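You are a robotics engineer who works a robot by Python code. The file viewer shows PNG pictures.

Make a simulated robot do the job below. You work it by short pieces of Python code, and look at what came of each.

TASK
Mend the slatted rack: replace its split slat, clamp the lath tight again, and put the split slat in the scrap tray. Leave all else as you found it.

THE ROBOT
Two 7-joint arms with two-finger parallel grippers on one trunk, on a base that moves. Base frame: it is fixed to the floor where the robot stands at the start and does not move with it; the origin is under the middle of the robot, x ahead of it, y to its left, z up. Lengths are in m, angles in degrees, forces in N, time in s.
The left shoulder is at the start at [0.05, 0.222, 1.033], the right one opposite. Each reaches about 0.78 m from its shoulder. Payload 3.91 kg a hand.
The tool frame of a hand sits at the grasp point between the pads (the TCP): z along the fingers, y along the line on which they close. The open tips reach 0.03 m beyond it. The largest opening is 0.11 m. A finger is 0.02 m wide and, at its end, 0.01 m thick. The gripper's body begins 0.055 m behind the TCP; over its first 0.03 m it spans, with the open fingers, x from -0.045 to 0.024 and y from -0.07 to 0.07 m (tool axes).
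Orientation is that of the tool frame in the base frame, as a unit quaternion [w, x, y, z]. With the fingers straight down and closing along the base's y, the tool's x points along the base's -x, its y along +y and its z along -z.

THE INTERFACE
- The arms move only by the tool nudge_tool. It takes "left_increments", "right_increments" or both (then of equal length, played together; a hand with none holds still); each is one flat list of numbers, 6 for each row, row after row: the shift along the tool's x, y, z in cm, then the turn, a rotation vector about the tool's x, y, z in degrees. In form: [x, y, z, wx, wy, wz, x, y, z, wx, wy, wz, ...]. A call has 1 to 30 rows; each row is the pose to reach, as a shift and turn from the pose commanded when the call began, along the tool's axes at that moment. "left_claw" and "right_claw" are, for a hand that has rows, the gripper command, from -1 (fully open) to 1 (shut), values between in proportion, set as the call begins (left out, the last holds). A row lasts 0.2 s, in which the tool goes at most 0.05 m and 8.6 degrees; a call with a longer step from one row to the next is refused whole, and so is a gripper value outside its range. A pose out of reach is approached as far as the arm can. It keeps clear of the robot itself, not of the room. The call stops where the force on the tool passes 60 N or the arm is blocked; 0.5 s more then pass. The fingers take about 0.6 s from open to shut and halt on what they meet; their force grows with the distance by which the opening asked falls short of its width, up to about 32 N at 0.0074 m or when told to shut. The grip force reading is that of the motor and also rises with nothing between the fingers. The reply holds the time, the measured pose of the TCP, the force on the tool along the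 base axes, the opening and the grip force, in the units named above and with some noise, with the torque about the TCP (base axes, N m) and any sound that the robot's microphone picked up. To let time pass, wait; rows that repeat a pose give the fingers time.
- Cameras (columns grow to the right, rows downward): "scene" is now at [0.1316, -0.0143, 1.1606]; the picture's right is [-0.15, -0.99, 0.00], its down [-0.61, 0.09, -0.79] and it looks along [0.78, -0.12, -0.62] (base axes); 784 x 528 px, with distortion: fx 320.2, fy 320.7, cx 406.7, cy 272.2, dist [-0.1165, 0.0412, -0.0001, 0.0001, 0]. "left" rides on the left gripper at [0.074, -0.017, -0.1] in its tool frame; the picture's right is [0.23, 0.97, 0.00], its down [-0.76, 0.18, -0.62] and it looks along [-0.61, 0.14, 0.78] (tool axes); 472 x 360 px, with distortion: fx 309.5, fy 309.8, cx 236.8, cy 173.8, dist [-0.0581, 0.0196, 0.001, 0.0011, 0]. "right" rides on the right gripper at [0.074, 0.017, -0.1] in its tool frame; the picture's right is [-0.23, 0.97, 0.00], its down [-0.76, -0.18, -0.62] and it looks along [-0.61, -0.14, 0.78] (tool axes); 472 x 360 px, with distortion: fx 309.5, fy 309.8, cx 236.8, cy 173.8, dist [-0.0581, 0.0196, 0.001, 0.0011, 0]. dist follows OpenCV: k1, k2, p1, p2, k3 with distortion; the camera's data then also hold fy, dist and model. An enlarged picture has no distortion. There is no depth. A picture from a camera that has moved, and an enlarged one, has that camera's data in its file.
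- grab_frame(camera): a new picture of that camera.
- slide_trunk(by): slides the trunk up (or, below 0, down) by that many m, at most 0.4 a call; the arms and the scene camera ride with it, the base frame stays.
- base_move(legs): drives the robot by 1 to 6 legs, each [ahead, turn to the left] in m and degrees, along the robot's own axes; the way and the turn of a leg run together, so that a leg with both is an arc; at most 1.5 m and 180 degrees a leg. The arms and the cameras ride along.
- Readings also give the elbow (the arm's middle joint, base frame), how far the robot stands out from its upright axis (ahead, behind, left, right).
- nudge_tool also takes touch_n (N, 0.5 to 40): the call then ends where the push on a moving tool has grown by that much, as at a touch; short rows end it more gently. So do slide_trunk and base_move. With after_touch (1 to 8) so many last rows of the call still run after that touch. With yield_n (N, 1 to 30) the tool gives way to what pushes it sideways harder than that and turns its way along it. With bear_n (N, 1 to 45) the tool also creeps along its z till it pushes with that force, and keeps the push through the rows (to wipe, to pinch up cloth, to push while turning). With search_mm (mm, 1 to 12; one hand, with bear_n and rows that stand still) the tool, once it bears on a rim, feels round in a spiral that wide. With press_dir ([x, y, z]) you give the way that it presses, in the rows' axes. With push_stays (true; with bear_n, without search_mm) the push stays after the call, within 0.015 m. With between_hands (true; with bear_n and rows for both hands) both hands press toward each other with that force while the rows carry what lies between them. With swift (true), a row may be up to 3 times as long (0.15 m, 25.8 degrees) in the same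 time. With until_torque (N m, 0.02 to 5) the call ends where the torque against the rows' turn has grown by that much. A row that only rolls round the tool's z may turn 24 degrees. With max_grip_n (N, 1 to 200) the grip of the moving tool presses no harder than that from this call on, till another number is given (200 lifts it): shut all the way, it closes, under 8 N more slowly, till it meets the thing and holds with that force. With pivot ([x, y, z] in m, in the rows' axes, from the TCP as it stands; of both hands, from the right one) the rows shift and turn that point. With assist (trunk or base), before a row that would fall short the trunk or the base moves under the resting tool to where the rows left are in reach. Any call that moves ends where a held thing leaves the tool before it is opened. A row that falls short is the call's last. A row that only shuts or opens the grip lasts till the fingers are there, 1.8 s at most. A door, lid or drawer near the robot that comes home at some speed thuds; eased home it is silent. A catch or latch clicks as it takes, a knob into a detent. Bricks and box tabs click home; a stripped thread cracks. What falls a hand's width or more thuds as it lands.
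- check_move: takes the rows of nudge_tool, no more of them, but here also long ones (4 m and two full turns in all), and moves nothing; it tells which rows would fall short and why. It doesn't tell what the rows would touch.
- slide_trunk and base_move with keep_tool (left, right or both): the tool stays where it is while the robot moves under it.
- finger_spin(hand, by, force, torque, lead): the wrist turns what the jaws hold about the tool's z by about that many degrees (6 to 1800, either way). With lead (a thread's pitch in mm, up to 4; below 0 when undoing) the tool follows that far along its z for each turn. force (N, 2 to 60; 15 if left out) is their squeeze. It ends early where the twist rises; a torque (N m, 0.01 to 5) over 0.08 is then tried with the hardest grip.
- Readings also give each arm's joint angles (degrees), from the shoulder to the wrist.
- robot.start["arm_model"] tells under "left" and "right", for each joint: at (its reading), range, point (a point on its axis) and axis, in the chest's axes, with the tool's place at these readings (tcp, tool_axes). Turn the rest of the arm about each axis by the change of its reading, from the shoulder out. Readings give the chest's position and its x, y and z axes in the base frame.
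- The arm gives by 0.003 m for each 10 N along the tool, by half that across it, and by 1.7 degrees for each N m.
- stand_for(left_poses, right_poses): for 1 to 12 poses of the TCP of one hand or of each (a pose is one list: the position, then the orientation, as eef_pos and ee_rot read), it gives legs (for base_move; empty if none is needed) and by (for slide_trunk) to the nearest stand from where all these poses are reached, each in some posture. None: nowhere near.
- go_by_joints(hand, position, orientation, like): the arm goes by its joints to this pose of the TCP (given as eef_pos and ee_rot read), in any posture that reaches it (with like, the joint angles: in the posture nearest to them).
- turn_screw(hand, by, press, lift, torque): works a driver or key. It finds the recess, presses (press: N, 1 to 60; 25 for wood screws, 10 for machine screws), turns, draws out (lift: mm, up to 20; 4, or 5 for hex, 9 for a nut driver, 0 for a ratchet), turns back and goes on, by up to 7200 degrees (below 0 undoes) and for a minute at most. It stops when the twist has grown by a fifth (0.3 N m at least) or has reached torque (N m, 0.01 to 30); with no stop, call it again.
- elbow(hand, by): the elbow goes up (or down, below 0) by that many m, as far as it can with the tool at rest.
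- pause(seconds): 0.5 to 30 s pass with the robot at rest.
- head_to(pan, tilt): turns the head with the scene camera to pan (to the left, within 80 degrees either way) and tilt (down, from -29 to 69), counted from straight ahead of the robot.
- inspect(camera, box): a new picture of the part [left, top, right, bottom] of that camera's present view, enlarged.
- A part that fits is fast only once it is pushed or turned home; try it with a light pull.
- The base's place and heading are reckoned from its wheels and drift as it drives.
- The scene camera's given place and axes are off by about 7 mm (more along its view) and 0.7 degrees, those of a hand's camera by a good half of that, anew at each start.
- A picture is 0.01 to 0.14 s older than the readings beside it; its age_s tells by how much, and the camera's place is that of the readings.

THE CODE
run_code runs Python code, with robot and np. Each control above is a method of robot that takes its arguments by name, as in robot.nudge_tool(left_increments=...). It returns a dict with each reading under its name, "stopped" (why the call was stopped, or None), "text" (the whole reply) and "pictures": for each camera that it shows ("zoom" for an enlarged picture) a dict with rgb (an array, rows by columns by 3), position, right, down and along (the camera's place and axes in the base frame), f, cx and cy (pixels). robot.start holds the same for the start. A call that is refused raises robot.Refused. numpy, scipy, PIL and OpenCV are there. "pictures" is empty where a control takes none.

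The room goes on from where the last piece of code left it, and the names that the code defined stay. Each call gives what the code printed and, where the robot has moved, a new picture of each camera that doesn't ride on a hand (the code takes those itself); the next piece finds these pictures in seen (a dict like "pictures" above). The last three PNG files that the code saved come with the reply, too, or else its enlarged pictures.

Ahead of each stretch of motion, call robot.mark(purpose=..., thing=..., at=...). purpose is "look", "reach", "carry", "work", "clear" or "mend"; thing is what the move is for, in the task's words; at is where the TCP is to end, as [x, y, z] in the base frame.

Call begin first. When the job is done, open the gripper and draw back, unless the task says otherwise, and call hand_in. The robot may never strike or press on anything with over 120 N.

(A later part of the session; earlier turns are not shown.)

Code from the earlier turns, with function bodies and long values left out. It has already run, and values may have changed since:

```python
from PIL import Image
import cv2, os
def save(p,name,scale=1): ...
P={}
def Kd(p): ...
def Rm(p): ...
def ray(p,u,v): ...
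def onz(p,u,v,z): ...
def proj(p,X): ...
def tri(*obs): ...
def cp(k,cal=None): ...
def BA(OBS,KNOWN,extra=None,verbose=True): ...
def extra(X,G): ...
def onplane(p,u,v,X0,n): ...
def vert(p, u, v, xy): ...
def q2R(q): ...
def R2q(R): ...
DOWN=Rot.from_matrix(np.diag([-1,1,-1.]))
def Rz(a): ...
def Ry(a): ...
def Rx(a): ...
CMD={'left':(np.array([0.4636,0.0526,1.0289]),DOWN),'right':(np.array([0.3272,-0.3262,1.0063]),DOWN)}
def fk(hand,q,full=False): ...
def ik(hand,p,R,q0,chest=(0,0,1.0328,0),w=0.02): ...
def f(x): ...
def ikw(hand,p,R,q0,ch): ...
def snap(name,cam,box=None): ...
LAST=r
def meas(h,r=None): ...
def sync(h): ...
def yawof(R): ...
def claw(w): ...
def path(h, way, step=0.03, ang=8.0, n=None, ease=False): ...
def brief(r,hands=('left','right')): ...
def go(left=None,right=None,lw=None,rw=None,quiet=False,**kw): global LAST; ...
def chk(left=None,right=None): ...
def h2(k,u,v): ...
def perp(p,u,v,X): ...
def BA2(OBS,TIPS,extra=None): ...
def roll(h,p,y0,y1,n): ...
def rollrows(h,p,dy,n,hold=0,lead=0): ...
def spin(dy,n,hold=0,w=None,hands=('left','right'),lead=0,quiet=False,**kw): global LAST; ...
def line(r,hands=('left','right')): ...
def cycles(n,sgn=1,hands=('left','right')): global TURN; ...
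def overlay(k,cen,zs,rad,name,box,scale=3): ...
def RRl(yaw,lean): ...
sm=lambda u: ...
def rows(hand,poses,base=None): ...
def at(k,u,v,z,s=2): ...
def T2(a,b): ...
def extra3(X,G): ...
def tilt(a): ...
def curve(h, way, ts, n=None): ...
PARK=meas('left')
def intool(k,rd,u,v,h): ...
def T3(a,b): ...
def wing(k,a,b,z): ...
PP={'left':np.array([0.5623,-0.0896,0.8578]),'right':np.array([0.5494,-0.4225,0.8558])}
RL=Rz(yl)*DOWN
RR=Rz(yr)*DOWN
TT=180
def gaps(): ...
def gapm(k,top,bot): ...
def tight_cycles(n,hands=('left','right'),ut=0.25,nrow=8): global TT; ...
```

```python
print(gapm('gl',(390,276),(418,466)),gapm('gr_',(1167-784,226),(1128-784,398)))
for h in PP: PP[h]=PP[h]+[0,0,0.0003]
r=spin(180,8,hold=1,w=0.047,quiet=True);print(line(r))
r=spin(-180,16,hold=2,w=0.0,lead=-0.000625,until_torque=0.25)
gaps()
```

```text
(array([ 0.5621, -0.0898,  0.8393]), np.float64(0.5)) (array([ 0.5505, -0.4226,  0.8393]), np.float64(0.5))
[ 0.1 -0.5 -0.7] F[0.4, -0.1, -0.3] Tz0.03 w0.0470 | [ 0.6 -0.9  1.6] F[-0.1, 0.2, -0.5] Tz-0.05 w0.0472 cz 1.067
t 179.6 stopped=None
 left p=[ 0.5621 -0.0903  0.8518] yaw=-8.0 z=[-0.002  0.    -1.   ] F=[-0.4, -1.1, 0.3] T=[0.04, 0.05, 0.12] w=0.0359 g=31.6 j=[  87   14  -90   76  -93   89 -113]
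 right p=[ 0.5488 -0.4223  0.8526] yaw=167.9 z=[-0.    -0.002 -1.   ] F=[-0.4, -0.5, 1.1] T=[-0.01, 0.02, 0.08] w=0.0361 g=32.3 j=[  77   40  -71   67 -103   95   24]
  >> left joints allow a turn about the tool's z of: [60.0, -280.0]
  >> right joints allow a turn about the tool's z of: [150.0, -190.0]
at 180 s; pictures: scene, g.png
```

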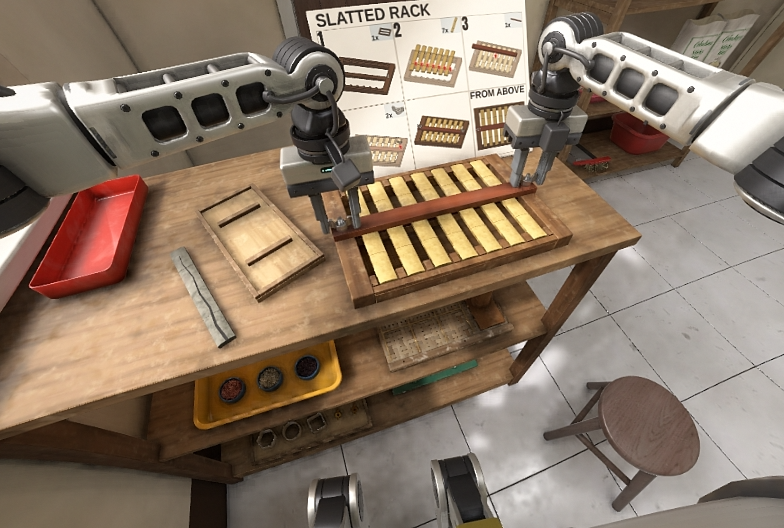

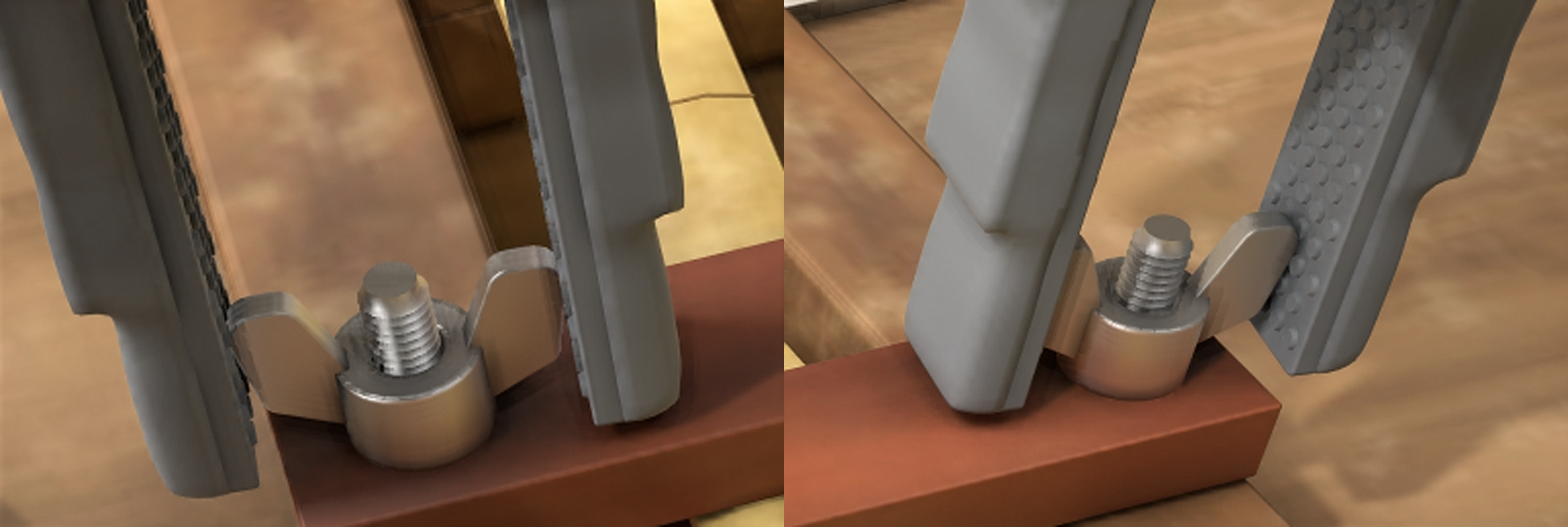

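```python
r=spin(-48,10,lead=-0.0001,until_torque=0.3)
snap('a','left',[145,85,315,215]);save(P['a'],'a.png');snap('b','right',[160,85,330,215]);save(P['b'],'b.png')
```

```text
t 182.3 stopped=None
 left p=[ 0.5617 -0.0914  0.8519] yaw=-56.1 z=[-0.002  0.001 -1.   ] F=[-0.4, 0.3, 0.4] T=[0.0, -0.03, 0.12] w=0.0359 g=31.9 j=[  87   14  -90   76  -92   88 -161]
 right p=[ 0.5492 -0.4222  0.8525] yaw=119.7 z=[ 0.001 -0.003 -1.   ] F=[-1.6, -0.3, -0.2] T=[0.0, 0.02, 0.11] w=0.0361 g=32.1 j=[  76   40  -69   66 -105   97   72]
  >> left joints allow a turn about the tool's z of: [10.0, -330.0]
  >> right joints allow a turn about the tool's z of: [100.0, -240.0]
at 182 s; pictures: scene, a.png, b.png
```

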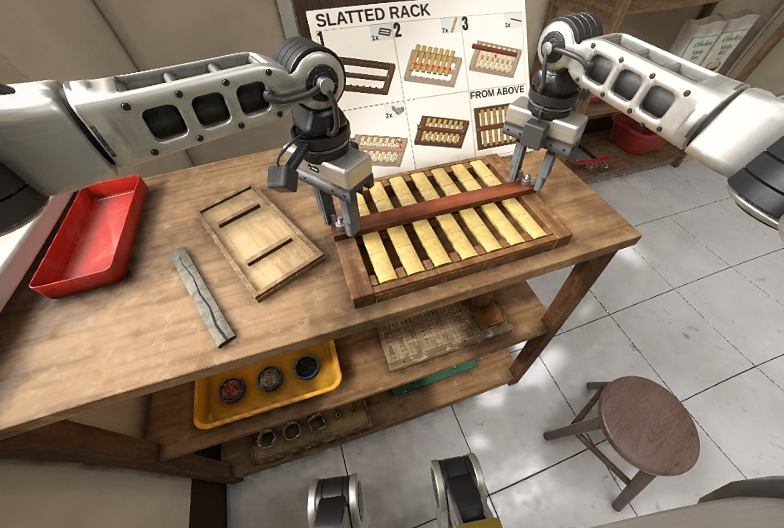

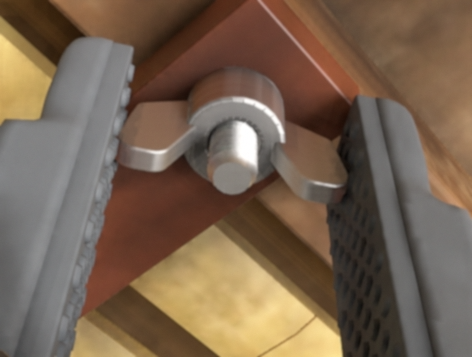

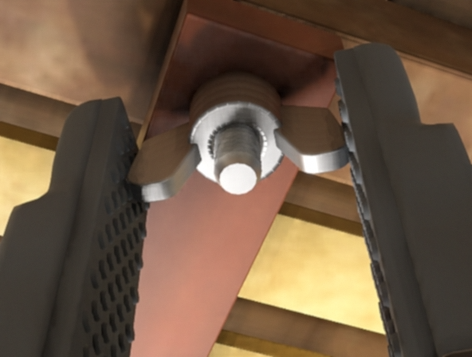

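```python
print(LAST['text'])
r=spin(180,8,hold=1,w=0.047,quiet=True);print(line(r))
r=spin(-45,8,hold=2,w=0.0,lead=-0.0001,until_torque=0.3)
gaps()
```

```text
t: 182.3
left_eef_pos: [0.5617, -0.0914, 0.8519]
left_ee_rot: [-0.001, 0.47, 0.883, 0.0]
left_ft_force: [-0.4, 0.3, 0.4]
left_torque: [0.0, -0.03, 0.12]
left_gripper_width: 0.0359
left_finger_force: 31.9
left_joint angles: [87.1, 13.7, -90.4, 76.1, -92.4, 88.3, -160.8]
left_elbow: [0.4715, 0.1802, 1.0515]
right_eef_pos: [0.5492, -0.4222, 0.8525]
right_ee_rot: [0.001, 0.865, -0.502, 0.001]
right_ft_force: [-1.6, -0.3, -0.2]
right_torque: [0.0, 0.02, 0.11]
right_gripper_width: 0.0361
right_finger_force: 32.1
right_joint angles: [75.7, 39.5, -68.7, 66.5, -105.1, 96.6, 71.6]
right_elbow: [0.2656, -0.4596, 1.015]
left joints allow a turn about the tool's z of: [10.0, -330.0]
right joints allow a turn about the tool's z of: [100.0, -240.0]
trunk travel left (down, up): [-0.309, 0.173]
robot x, y, heading: [0.0751, -0.009, -12.6]
stands out: [0.613, 0.293, 0.333, 0.465]
chest position: [0.0739, -0.0074, 1.0669]
chest axes: [[0.9752, -0.2214, -0.0002], [0.2214, 0.9752, 0.0001], [0.0001, -0.0001, 1.0]]
head pan, tilt: [-8.8, 52.0]
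[0.  0.1 0.1] F[0.5, 1.0, -0.3] Tz-0.01 w0.0470 | [-0.3 -0.   2.4] F[1.0, 0.3, 0.1] Tz0.02 w0.0471 cz 1.070
t 189.6 stopped=stopped in row 9 (right hand): the torque grew by the amount asked; the commanded pose is now the measured one
 left p=[ 0.5619 -0.0895  0.8525] yaw=91.5 z=[-0.003 -0.003 -1.   ] F=[1.2, -0.6, 0.6] T=[0.0, 0.02, -0.17] w=0.0362 g=32.2 j=[ 86  14 -89  76 -94  89 -13]
 right p=[ 0.5492 -0.4227  0.8526] yaw=-92.4 z=[-0.001  0.001 -1.   ] F=[0.1, 0.5, -0.6] T=[0.0, 0.02, -0.17] w=0.0362 g=32.2 j=[  79   40  -76   66 -100   93  -76]
  >> left joints allow a turn about the tool's z of: [150.0, -180.0]
  >> right joints allow a turn about the tool's z of: [250.0, -90.0]
  >> stopped in row 9 (right hand): the torque grew by the amount asked; the commanded pose is now the measured one
at 190 s; pictures: scene, g.png
```

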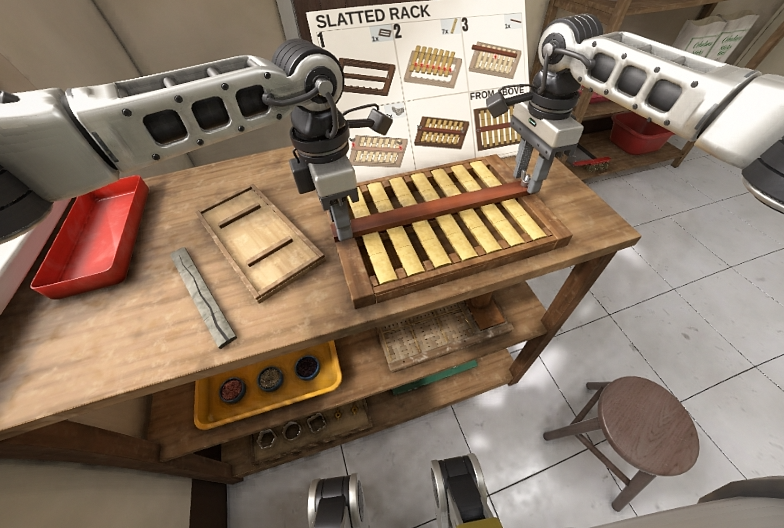

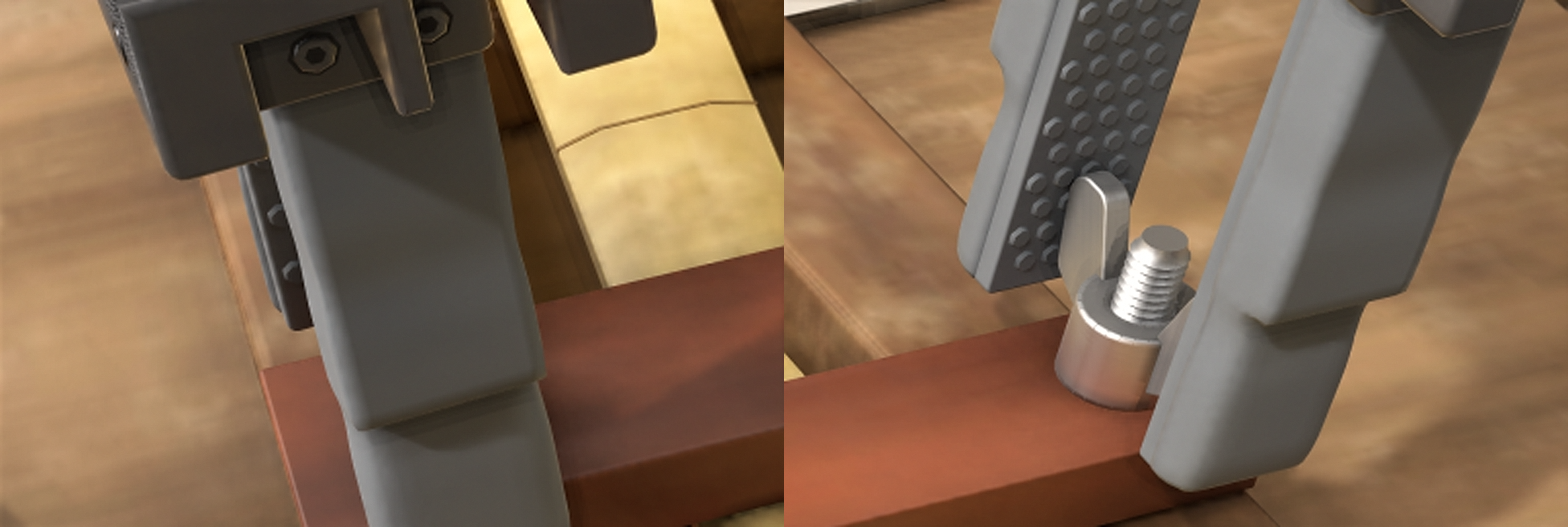

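```python
snap('L20a','left',[145,85,315,215]);snap('R20a','right',[160,85,330,215])
def crop(k,cx,cy,s=5,w=70):
    return cv2.resize(P[k]['rgb'][cy-w:cy+w,cx-w:cx+w],None,fx=s,fy=s,interpolation=cv2.INTER_CUBIC)
Image.fromarray(np.hstack([crop('L3a',233,135),crop('L20a',233,135)])).save('a.png')
Image.fromarray(np.hstack([crop('R3a',237,140),crop('R20a',237,140)])).save('b.png')
```

```text
at 190 s; pictures: a.png, b.png
```

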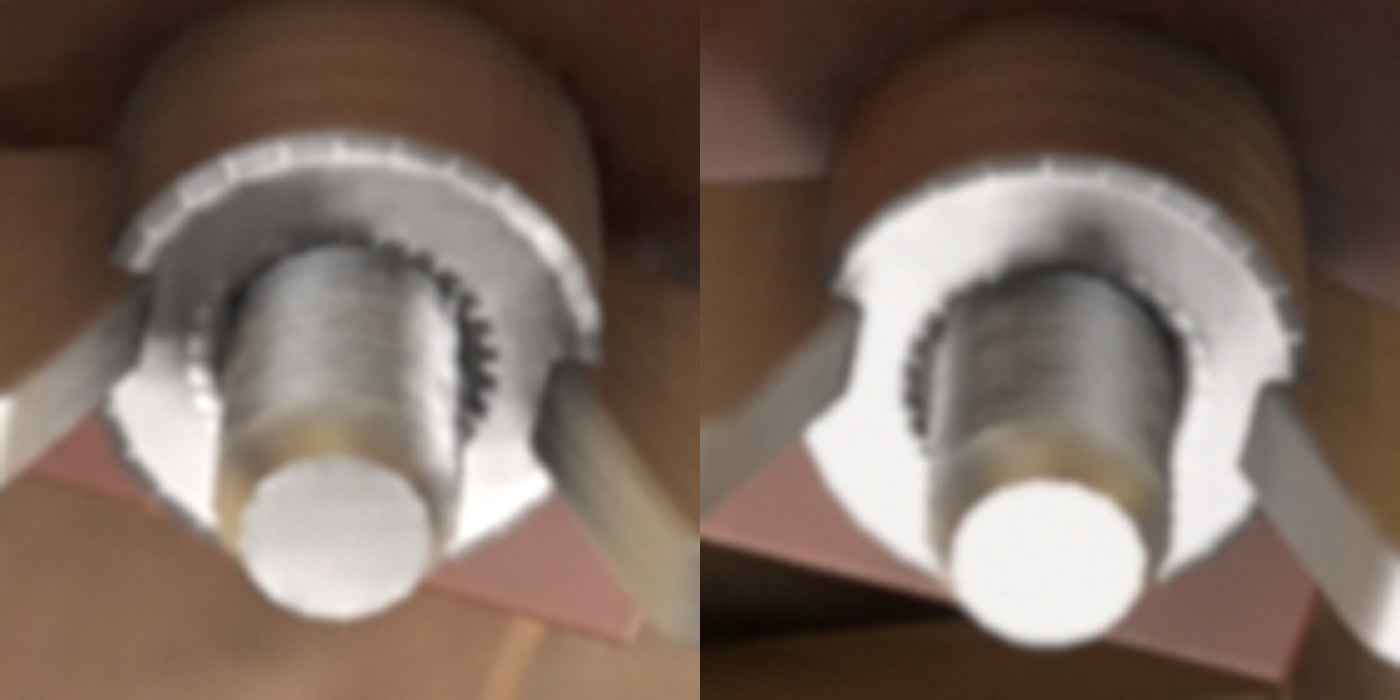

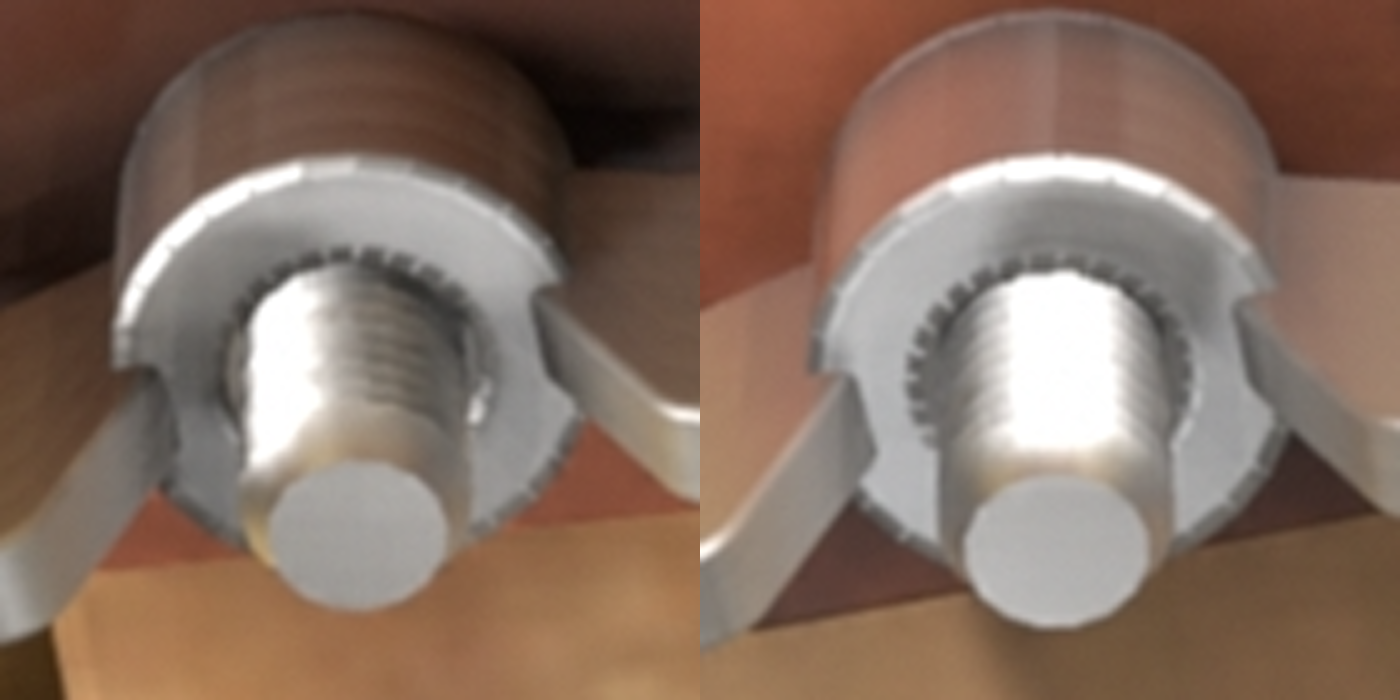

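```python
PP={h:CMD[h][0].copy() for h in ('left','right')}
r=spin(-45,13,lead=-0.00015,until_torque=0.6)
snap('a','left',[145,85,315,215]);save(P['a'],'a.png');snap('b','right',[160,85,330,215]);save(P['b'],'b.png')
```

```text
t 193.4 stopped=None
 left p=[ 0.5632 -0.0898  0.8519] yaw=47.5 z=[-0.003 -0.003 -1.   ] F=[2.2, -2.1, 0.2] T=[0.01, 0.02, 0.4] w=0.0362 g=32.4 j=[ 86  14 -90  76 -93  88 -57]
 right p=[ 0.5488 -0.4226  0.8523] yaw=-136.6 z=[ 0.  0. -1.] F=[0.3, 1.5, 0.2] T=[0.04, -0.01, 0.2] w=0.0363 g=31.6 j=[  78   40  -74   67 -102   94  -32]
  >> left joints allow a turn about the tool's z of: [110.0, -230.0]
  >> right joints allow a turn about the tool's z of: [200.0, -140.0]
at 193 s; pictures: scene, a.png, b.png
```

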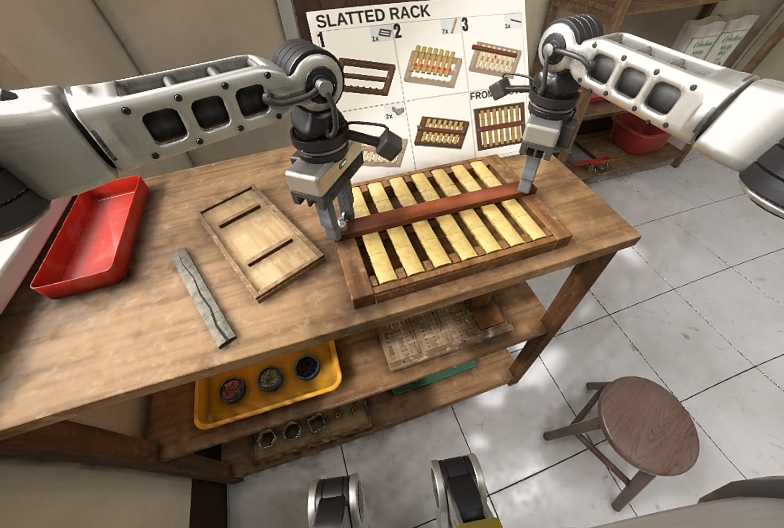

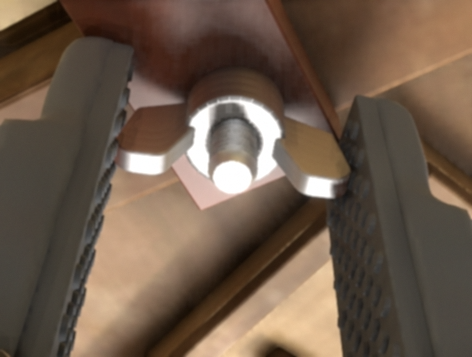

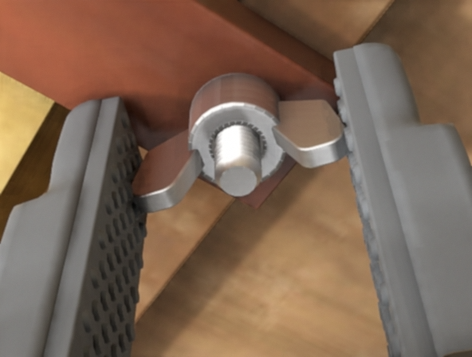

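```python
snap('S21','scene');snap('tr','scene',[0,150,170,310]);snap('ps','scene',[150,235,260,360])
save(P['tr'],'a.png');save(P['ps'],'b.png')
```

```text
at 193 s; pictures: a.png, b.png
```

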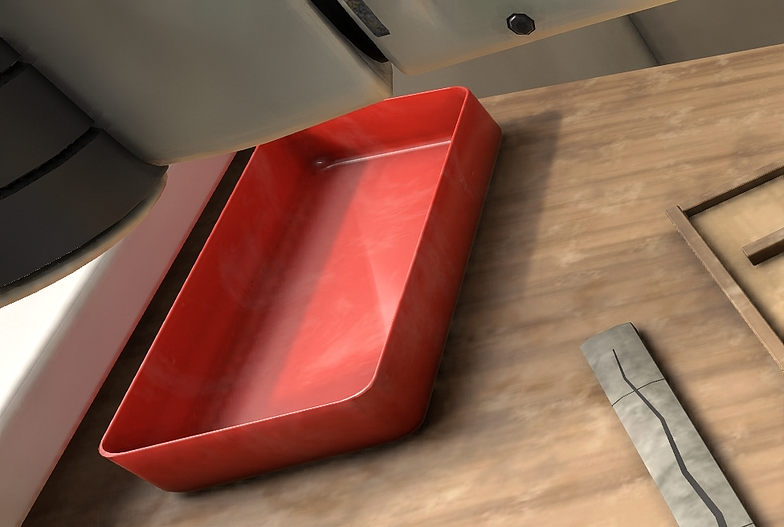

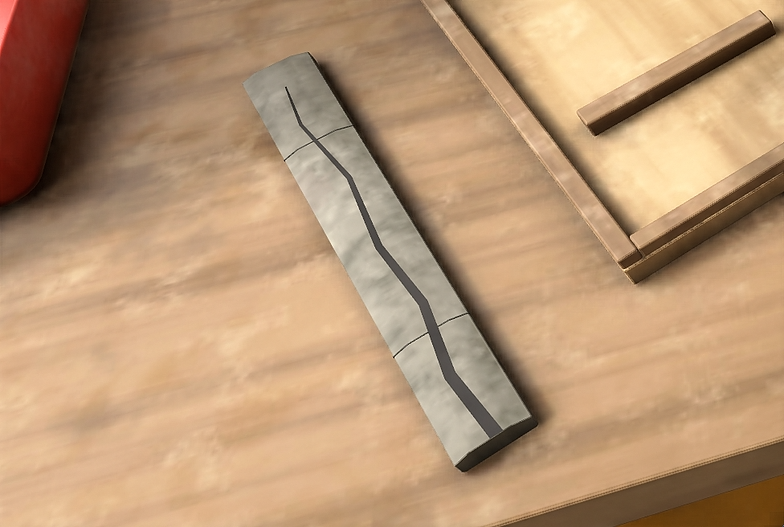

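```python
c=cp('ps');z=0.7865
q=np.array([onz(c,u,v,z) for u,v in [(455,465),(532,417),(243,81),(309,52)]]);print(q)
pf=(q[0]+q[1])/2;prr=(q[2]+q[3])/2;d=prr-pf;print(pf,np.linalg.norm(d),np.degrees(np.arctan2(d[1],d[0])),'expected',PARK[0]+PARK[1].apply([-0.0452,0,0]))
c=cp('tr')
print('tray bottom outer',[onz(c,u,v,0.781) for u,v in [(170,492),(415,434),(501,135)]])
for z in (0.81,0.82,0.83):
    print(z,np.array([onz(c,u,v,z) for u,v in [(230,428),(402,300),(420,93),(172,308),(100,452),(368,392),(468,88)]]).round(3).tolist())
print('floor far edge',onz(c,390,151,0.784))
# sill and wall from two head positions
S0,S2=cp('S0'),cp('S2')
print('sill far corner',tri((S0,210,170),(S2,97,107)), tri((S0,213,183),(S2,99,125)))
CH=np.r_[LAST['chest position'],-12.7]
for n,p,yw in (('park',[0.515,0.131,0.812],21),('tray',[0.705,0.312,0.83],-2),('tray hi',[0.69,0.312,0.88],-2)):
    q_,e,el=ikw('left',p,Rz(yw)*DOWN,LAST['left_joint angles'],CH);print(n,q_.round(0),e,el)
```

```text
[[0.4431 0.1185 0.7865]
 [0.4517 0.0944 0.7865]
 [0.6531 0.1972 0.7865]
 [0.6606 0.173  0.7865]]
[0.4474 0.1064 0.7865] 0.22370565734500994 20.589368138953585 expected [0.4498 0.106  0.811 ]
tray bottom outer [array([0.6296, 0.3767, 0.781 ]), array([0.6249, 0.273 , 0.781 ]), array([0.8822, 0.2653, 0.781 ])]
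0.81 [[0.629, 0.33, 0.81], [0.693, 0.27, 0.81], [0.899, 0.295, 0.81], [0.732, 0.381, 0.81], [0.635, 0.382, 0.81], [0.629, 0.274, 0.81], [0.893, 0.267, 0.81]]
0.82 [[0.616, 0.319, 0.82], [0.679, 0.261, 0.82], [0.879, 0.285, 0.82], [0.717, 0.368, 0.82], [0.622, 0.369, 0.82], [0.617, 0.265, 0.82], [0.873, 0.258, 0.82]]
0.83 [[0.604, 0.308, 0.83], [0.665, 0.252, 0.83], [0.859, 0.275, 0.83], [0.701, 0.356, 0.83], [0.61, 0.357, 0.83], [0.605, 0.255, 0.83], [0.854, 0.249, 0.83]]
floor far edge [0.8853 0.3272 0.784 ]
sill far corner (array([-2.1489, -1.0774,  1.8757]), [0.0104, 0.0104]) (array([-0.9758, -0.5679,  1.5497]), [0.0258, 0.0258])
park [ 82.  57. -94. 113. -98.  82. -89.] 4.209586008566551e-10 [0.3975 0.3913 1.0448]
tray [  85.   49.  -91.   50.  -89.   84. -168.] 9.873578043881594e-11 [0.4218 0.3594 1.0504]
tray hi [  92.   54.  -93.   58.  -88.   89. -165.] 9.382321579874227e-10 [0.4091 0.3787 1.0748]
at 193 s; pictures: none, as the robot has not moved
```

```python
pax=Rz(20.8).apply([1,0,0]);gP=np.array([0.4486,0.1062,0])+pax*0.065;gP[2]=0.8125;RP=Rz(20.8)*DOWN
pl,Rl=CMD['left'];pr,Rr=CMD['right']
L=[(pl,Rl)]*2+curve('left',[(pl+[0,0,0.03],Rl),([0.548,-0.02,0.892],Rz(38)*DOWN),([0.515,0.11,0.862],Rz(22)*DOWN),(np.r_[gP[:2],0.832],RP)],[3,6,11,14])
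R=[(pr,Rr)]*2+curve('right',[(pr+[0,0,0.03],Rr),([0.52,-0.425,0.93],Rr),([0.43,-0.43,0.98],Rr)],[3,7,14])
t=chk(L,R);assert 'every row' in t
robot.mark(purpose="reach",thing="split slat",at=[float(x) for x in gP])
r=go(L,R,lw=0.047,rw=0.05)
snap('L22a','left',[150,0,320,230]);save(P['L22a'],'a.png',2)
snap('s22','scene',[310,140,590,315]);save(P['s22'],'b.png')
```

```text
every row is in reach
t 197.2 stopped=None
 left p=[0.508  0.1294 0.8298] yaw=21.0 z=[-0.005 -0.007 -1.   ] F=[-0.2, 0.6, -0.3] T=[-0.01, -0.01, 0.02] w=0.0470 g=0.1 j=[ 82  58 -90 116 -97  86 -88]
 right p=[ 0.4297 -0.4291  0.9804] yaw=-137.2 z=[ 0.004 -0.    -1.   ] F=[0.5, -0.8, 0.4] T=[-0.02, -0.01, 0.01] w=0.0501 g=0.1 j=[ 86  61 -66  97 -89 111 -20]
  >> left joints allow a turn about the tool's z of: [80.0, -260.0]
  >> right joints allow a turn about the tool's z of: [190.0, -150.0]
at 197 s; pictures: scene, a.png, b.png
```

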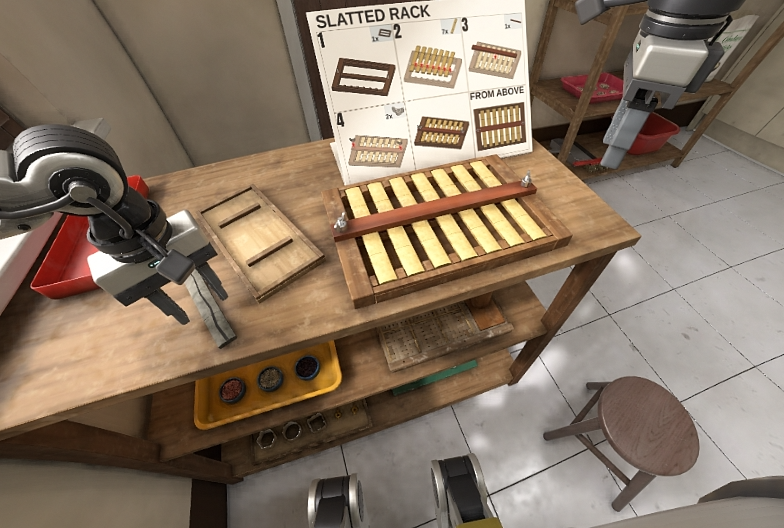

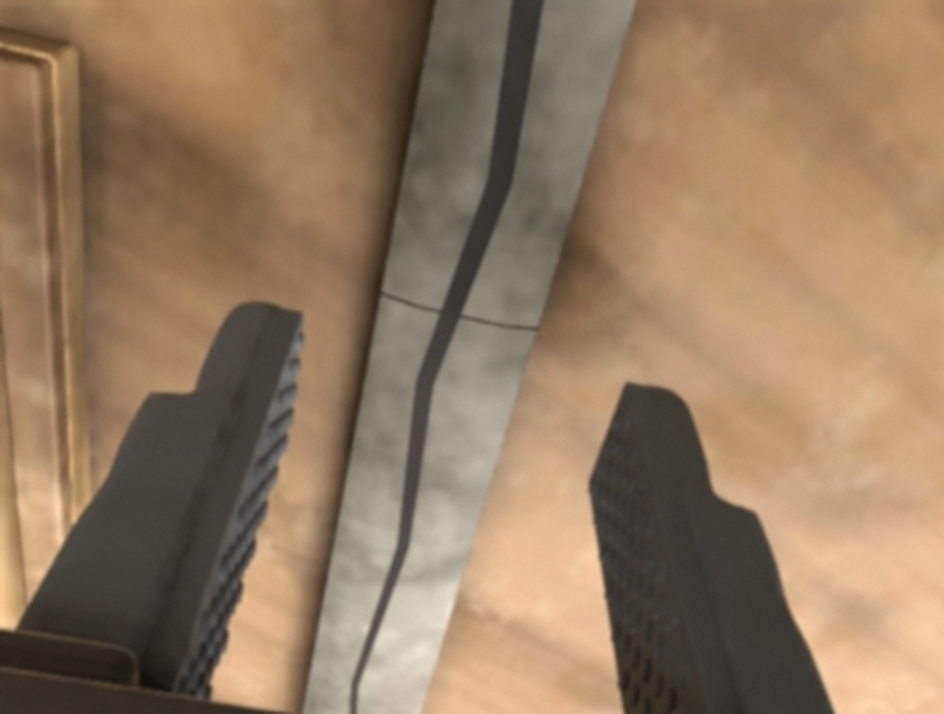

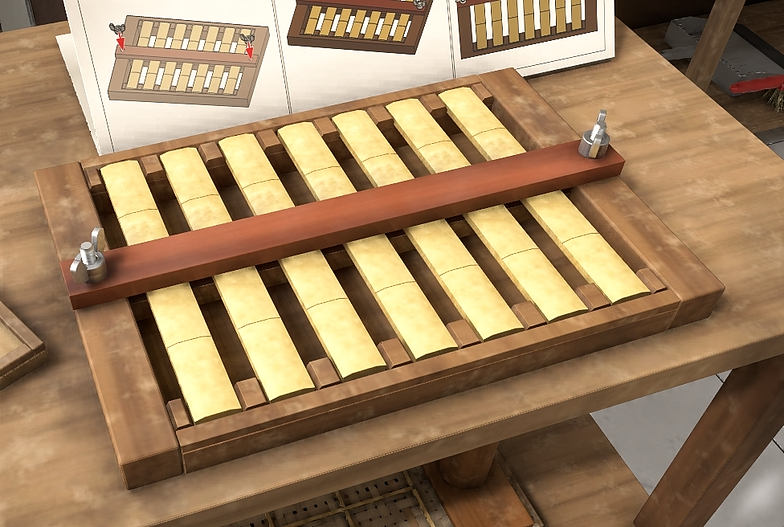

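```python
a,b=at('L22a',381,293,0.7865),at('L22a',539,328,0.7865);p,R_=meas('left');off=R_.inv().apply((a+b)/2-p);print(off)
gP2=gP+RP.apply([0,1,0])*np.clip(off[1],-0.004,0.004);gP2[2]=0.8133
r=go(path('left',[(gP2,RP)],n=4),lw=0.038,touch_n=2.5)
print(CMD['left'][0])
```

```text
[ 0.0091 -0.0014  0.0434]
t 198.4 stopped=None
 left p=[0.5086 0.1267 0.8116] yaw=21.0 z=[-0.005 -0.005 -1.   ] F=[-0.4, -0.3, -0.5] T=[0.02, 0.03, 0.04] w=0.0383 g=0.1 j=[ 79  57 -90 114 -99  84 -88]
  >> left joints allow a turn about the tool's z of: [80.0, -260.0]
[0.5099 0.1279 0.8133]
at 198 s; pictures: scene
```

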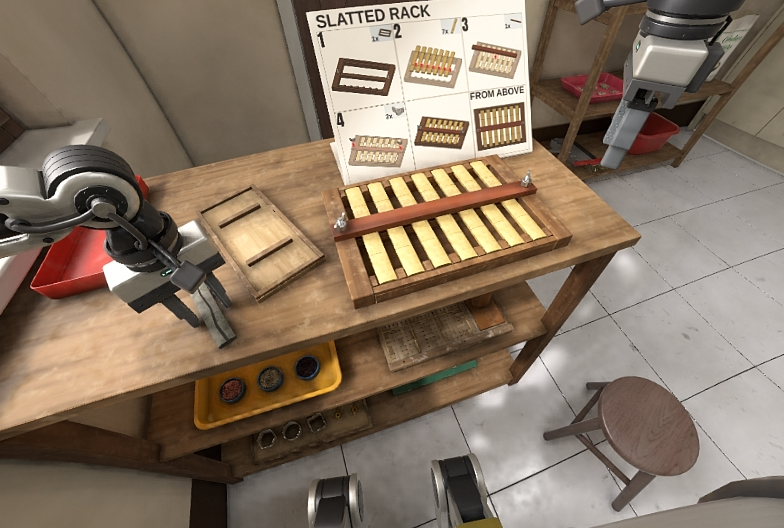

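```python
r=go([(gP2,RP)]*3,lw=0)
assert abs(r['left_gripper_width']-0.025)<0.002
RT=Rz(3)*DOWN;tp=np.array([0.708,0.3165,0.816])
L=curve('left',[(gP2+[0.003,0,0.025],RP),([0.60,0.16,0.868],Rz(14)*DOWN),([0.68,0.235,0.872],Rz(7)*DOWN),(np.r_[tp[:2],0.862],RT)],[3,7,11,15])
q_=LAST['left_joint angles']
for p,R_ in L[::2]:
    q_,e,el=ik('left',p,R_,q_,CH);print(p,(p+R_.apply([-0.161,0,0.03])).round(3),el.round(3),q_.round(0)[6])
t=chk(L+[(tp,RT)]);assert 'every row' in t
robot.mark(purpose="carry",thing="split slat",at=[float(x) for x in tp])
r=go(L);print(r['left_elbow'])
snap('a','left');save(P['a'],'a.png',2);snap('tr2','scene',[0,150,170,310]);save(P['tr2'],'b.png')
```

```text
t 199.4 stopped=None
 left p=[0.5086 0.1267 0.8116] yaw=21.0 z=[-0.003 -0.005 -1.   ] F=[0.0, -0.1, 0.2] T=[0.01, -0.01, -0.01] w=0.0248 g=32.0 j=[ 79  57 -90 114 -99  84 -88]
  >> left joints allow a turn about the tool's z of: [80.0, -260.0]
[0.5102 0.1279 0.8219] [0.661 0.185 0.792] [0.398 0.391 1.05 ] -88.0
[0.5129 0.1279 0.8383] [0.663 0.185 0.808] [0.399 0.391 1.06 ] -89.0
[0.5469 0.1383 0.8562] [0.701 0.186 0.826] [0.402 0.387 1.071] -99.0
[0.6   0.16  0.868] [0.756 0.199 0.838] [0.41  0.377 1.077] -113.0
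[0.6452 0.1934 0.8709] [0.804 0.223 0.841] [0.416 0.369 1.077] -128.0
[0.68  0.235 0.872] [0.84  0.255 0.842] [0.421 0.362 1.075] -143.0
[0.6989 0.2749 0.8691] [0.859 0.289 0.839] [0.423 0.359 1.071] -154.0
[0.708  0.3165 0.862 ] [0.869 0.325 0.832] [0.423 0.359 1.066] -165.0
every row is in reach
t 203.0 stopped=None
 left p=[0.7053 0.318  0.8601] yaw=3.6 z=[ 0.006  0.    -1.   ] F=[0.0, 1.0, -0.9] T=[-0.01, 0.0, -0.02] w=0.0248 g=32.1 j=[  85   50  -85   51  -93   89 -163]
  >> left joints allow a turn about the tool's z of: [0.0, -330.0]
[0.4191, 0.3645, 1.0529]
at 203 s; pictures: scene, a.png, b.png
```

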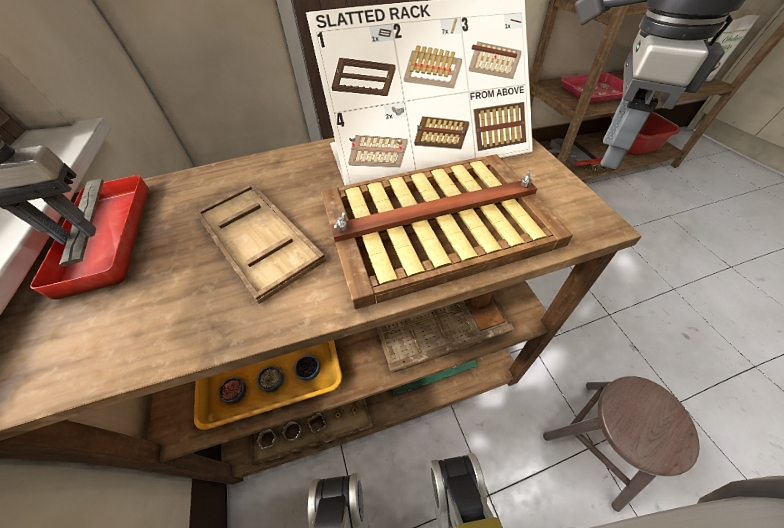

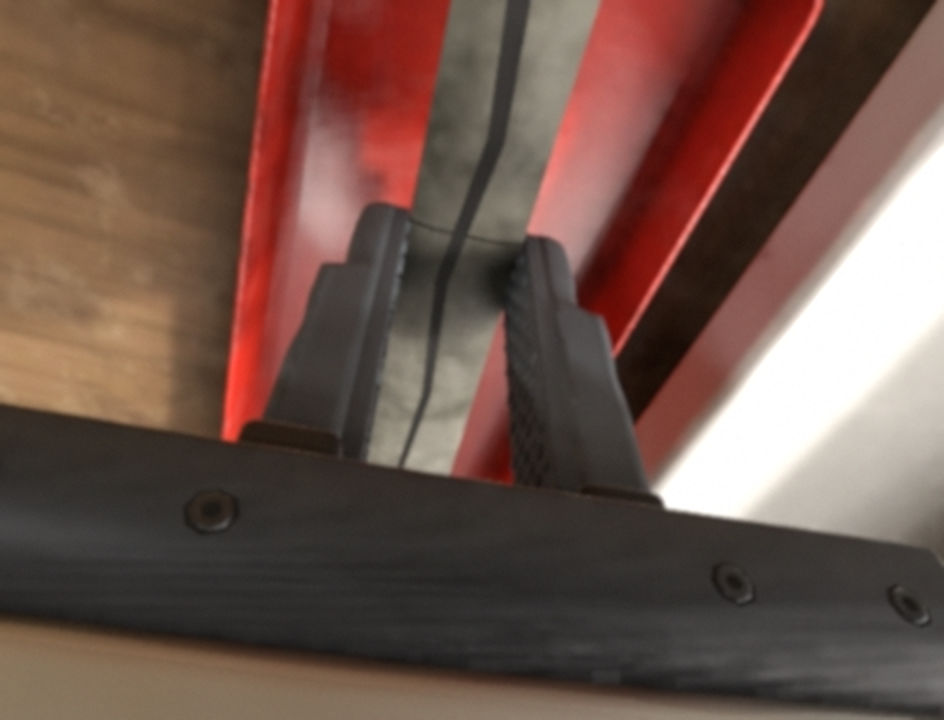

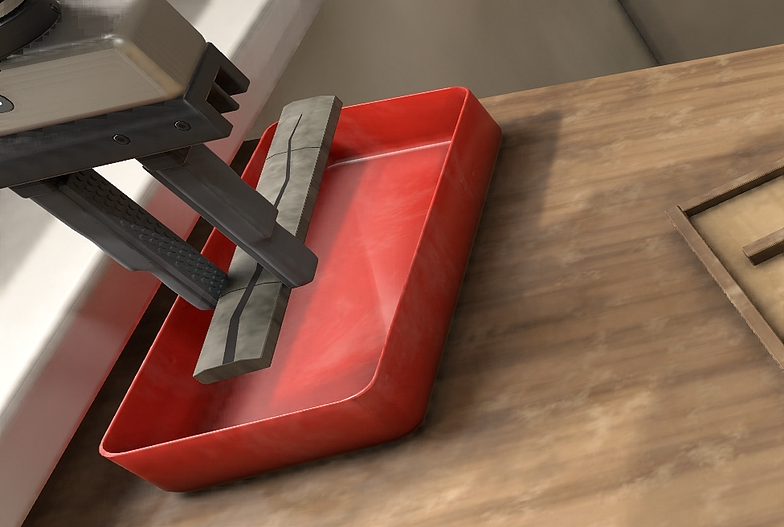

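```python
c=cp('tr2');o1,w1_=ray(c,0,420);_,w2_=ray(c,110,250);n_=np.cross(w1_,w2_)
sill=[onplane(cp('a'),u/2,v/2,o1,n_) for u,v in [(944,140),(657,482)]];print(sill)
print('slat ends',onz(c,228,368,0.8355),onz(c,311,100,0.8355))
assert min(s[1] for s in sill)>0.395 or max(s[2] for s in sill)<0.86
r=go(path('left',[(np.r_[tp[:2]+[0.002,-0.002],0.83],RT)],n=3),quiet=True)
r=go(path('left',[(np.r_[tp[:2]+[0.002,-0.002],0.810],RT)],n=6),touch_n=2.5)
snap('tr3','scene',[0,150,170,310])
```

```text
[array([0.6483, 0.4113, 0.8258]), array([0.7666, 0.4007, 0.8293])]
slat ends [0.6381 0.313  0.8355] [0.8648 0.3287 0.8355]
t 205.7 stopped=stopped in row 5 (left hand): the force on the tool changed by as much as was asked; the commanded pose now lies on the row's line, as far along as the tool got
 left p=[0.7075 0.3152 0.8149] yaw=3.6 z=[ 0.006 -0.002 -1.   ] F=[0.0, 0.0, 1.1] T=[-0.04, 0.05, 0.05] w=0.0248 g=32.6 j=[  79   48  -84   48  -94   83 -164]
  >> left joints allow a turn about the tool's z of: [0.0, -330.0]
  >> stopped in row 5 (left hand): the force on the tool changed by as much as was asked; the commanded pose now lies on the row's line, as far along as the tool got
at 206 s; pictures: scene, 280_zoom.png
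```

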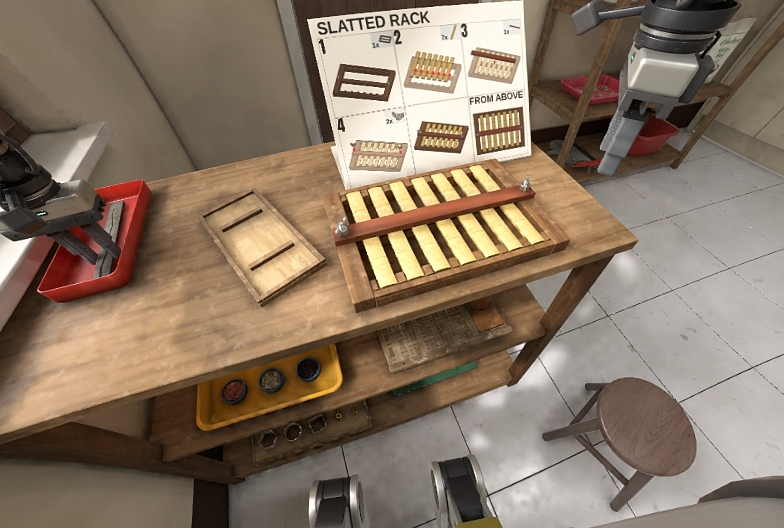

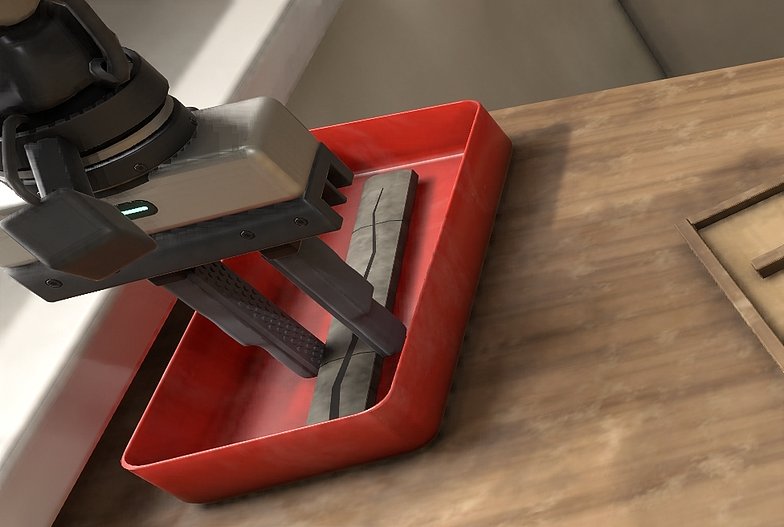

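```python
p0,R0=CMD['left'];end=np.array([0.57,0.12,0.98])
L=[(p0+[0,0,0.0006],R0)]*2+curve('left',[(p0+[0,-0.001,0.05],R0),([0.68,0.255,0.92],Rz(7)*DOWN),(end,Rz(10)*DOWN)],[3,7,14])
t=chk(L);assert 'every row' in t
robot.mark(purpose="clear",thing="split slat",at=[float(x) for x in end])
r=go(L,lw=0.046)
snap('e1','scene',[0,150,170,310]);snap('e2','scene',[310,140,590,320])
gaps()
save(P['e1'],'a.png');save(P['e2'],'b.png')
```

```text
every row is in reach
t 209.6 stopped=None
 left p=[0.5707 0.1218 0.9815] yaw=9.6 z=[-0.006 -0.001 -1.   ] F=[-0.5, 0.4, 0.3] T=[0.03, 0.01, 0.04] w=0.0461 g=0.0 j=[  94   49  -77   97  -85  105 -108]
  >> left joints allow a turn about the tool's z of: [60.0, -280.0]
at 210 s; pictures: scene, g.png, a.png, b.png
```

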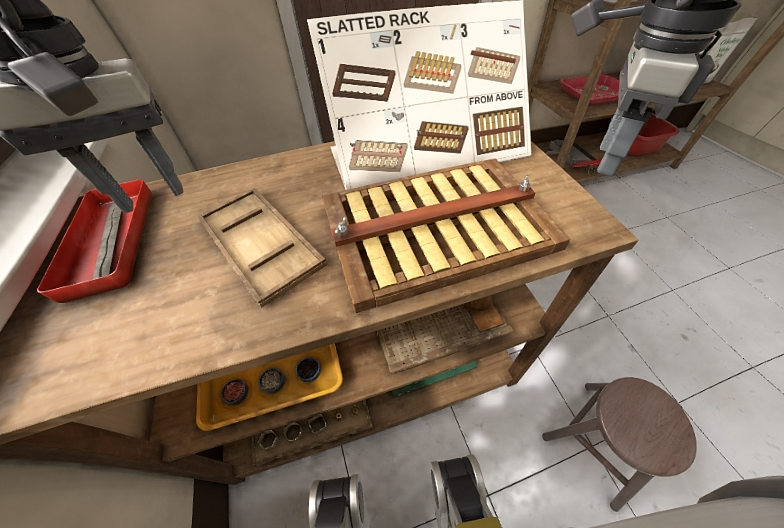

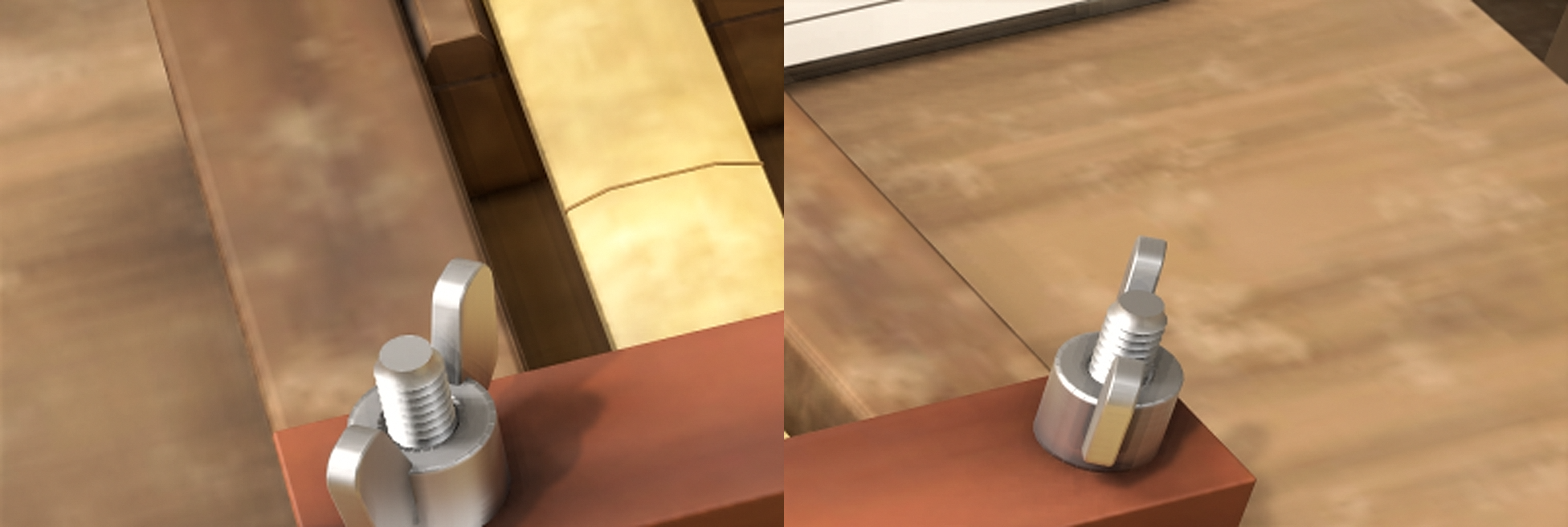

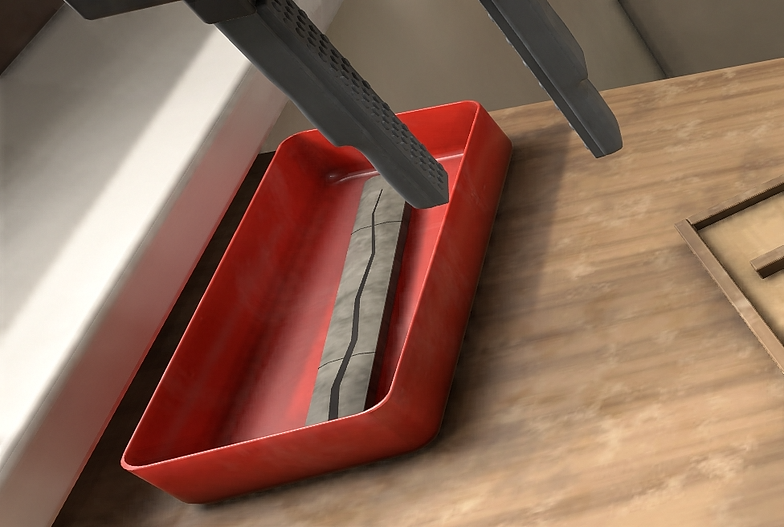

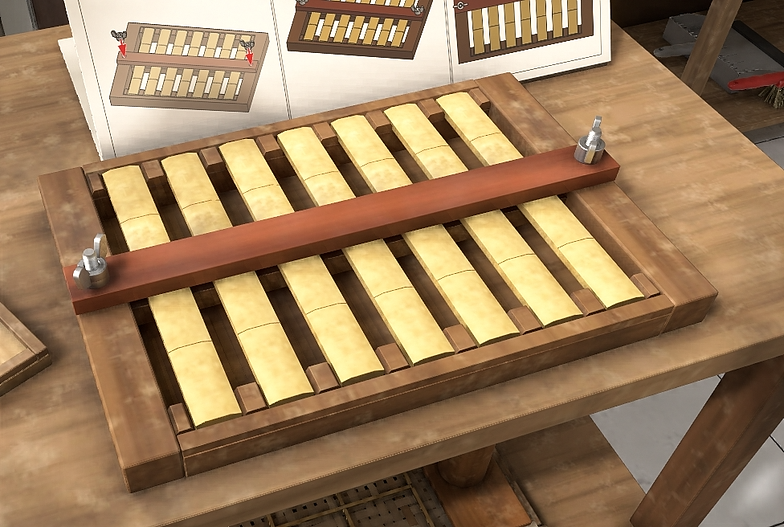

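```python
snap('fl','scene',[317,210,367,248]);snap('fr','scene',[502,168,552,206])
def ov(k,top,dz,s=3,w=110,off=55):
    c=cp(k);st=onz(c,*top,0.8393)
    box=[max(int(top[0]-w),0),max(int(top[1]+off-w),0)];box+=[box[0]+2*w,box[1]+2*w]
    im=overlay(k,st,[0.8393-dz-0.0105,0.8393-dz,0.8393],[0.0085,0.008,0.003],'',box,s)
    return cv2.resize(im,(660,660)),st
save(P['fl'],'a.png');save(P['fr'],'b.png')
i1,s1=ov('s3l',(404,318),0.0108,s=5,w=66,off=40)
uv=proj(cp('fl'),onz(cp('gl'),404,353,0.8393))[0];i2,s2=ov('fl',uv,0.0108,w=120,off=70)
i3,s3=ov('s3r',(309,285),0.0108,s=5,w=66,off=40)
uv=proj(cp('fr'),onz(cp('gr_'),1141-784,303,0.8393))[0];i4,s4=ov('fr',uv,0.0108,w=120,off=70)
Image.fromarray(np.vstack([np.hstack([i1,i2]),np.hstack([i3,i4])])).save('c.png');print(s1,s2,s3,s4)
```

```text
[ 0.5618 -0.0901  0.8393] [ 0.5624 -0.0893  0.8393] [ 0.549  -0.423   0.8393] [ 0.5501 -0.4222  0.8393]
at 210 s; pictures: a.png, b.png, c.png
```

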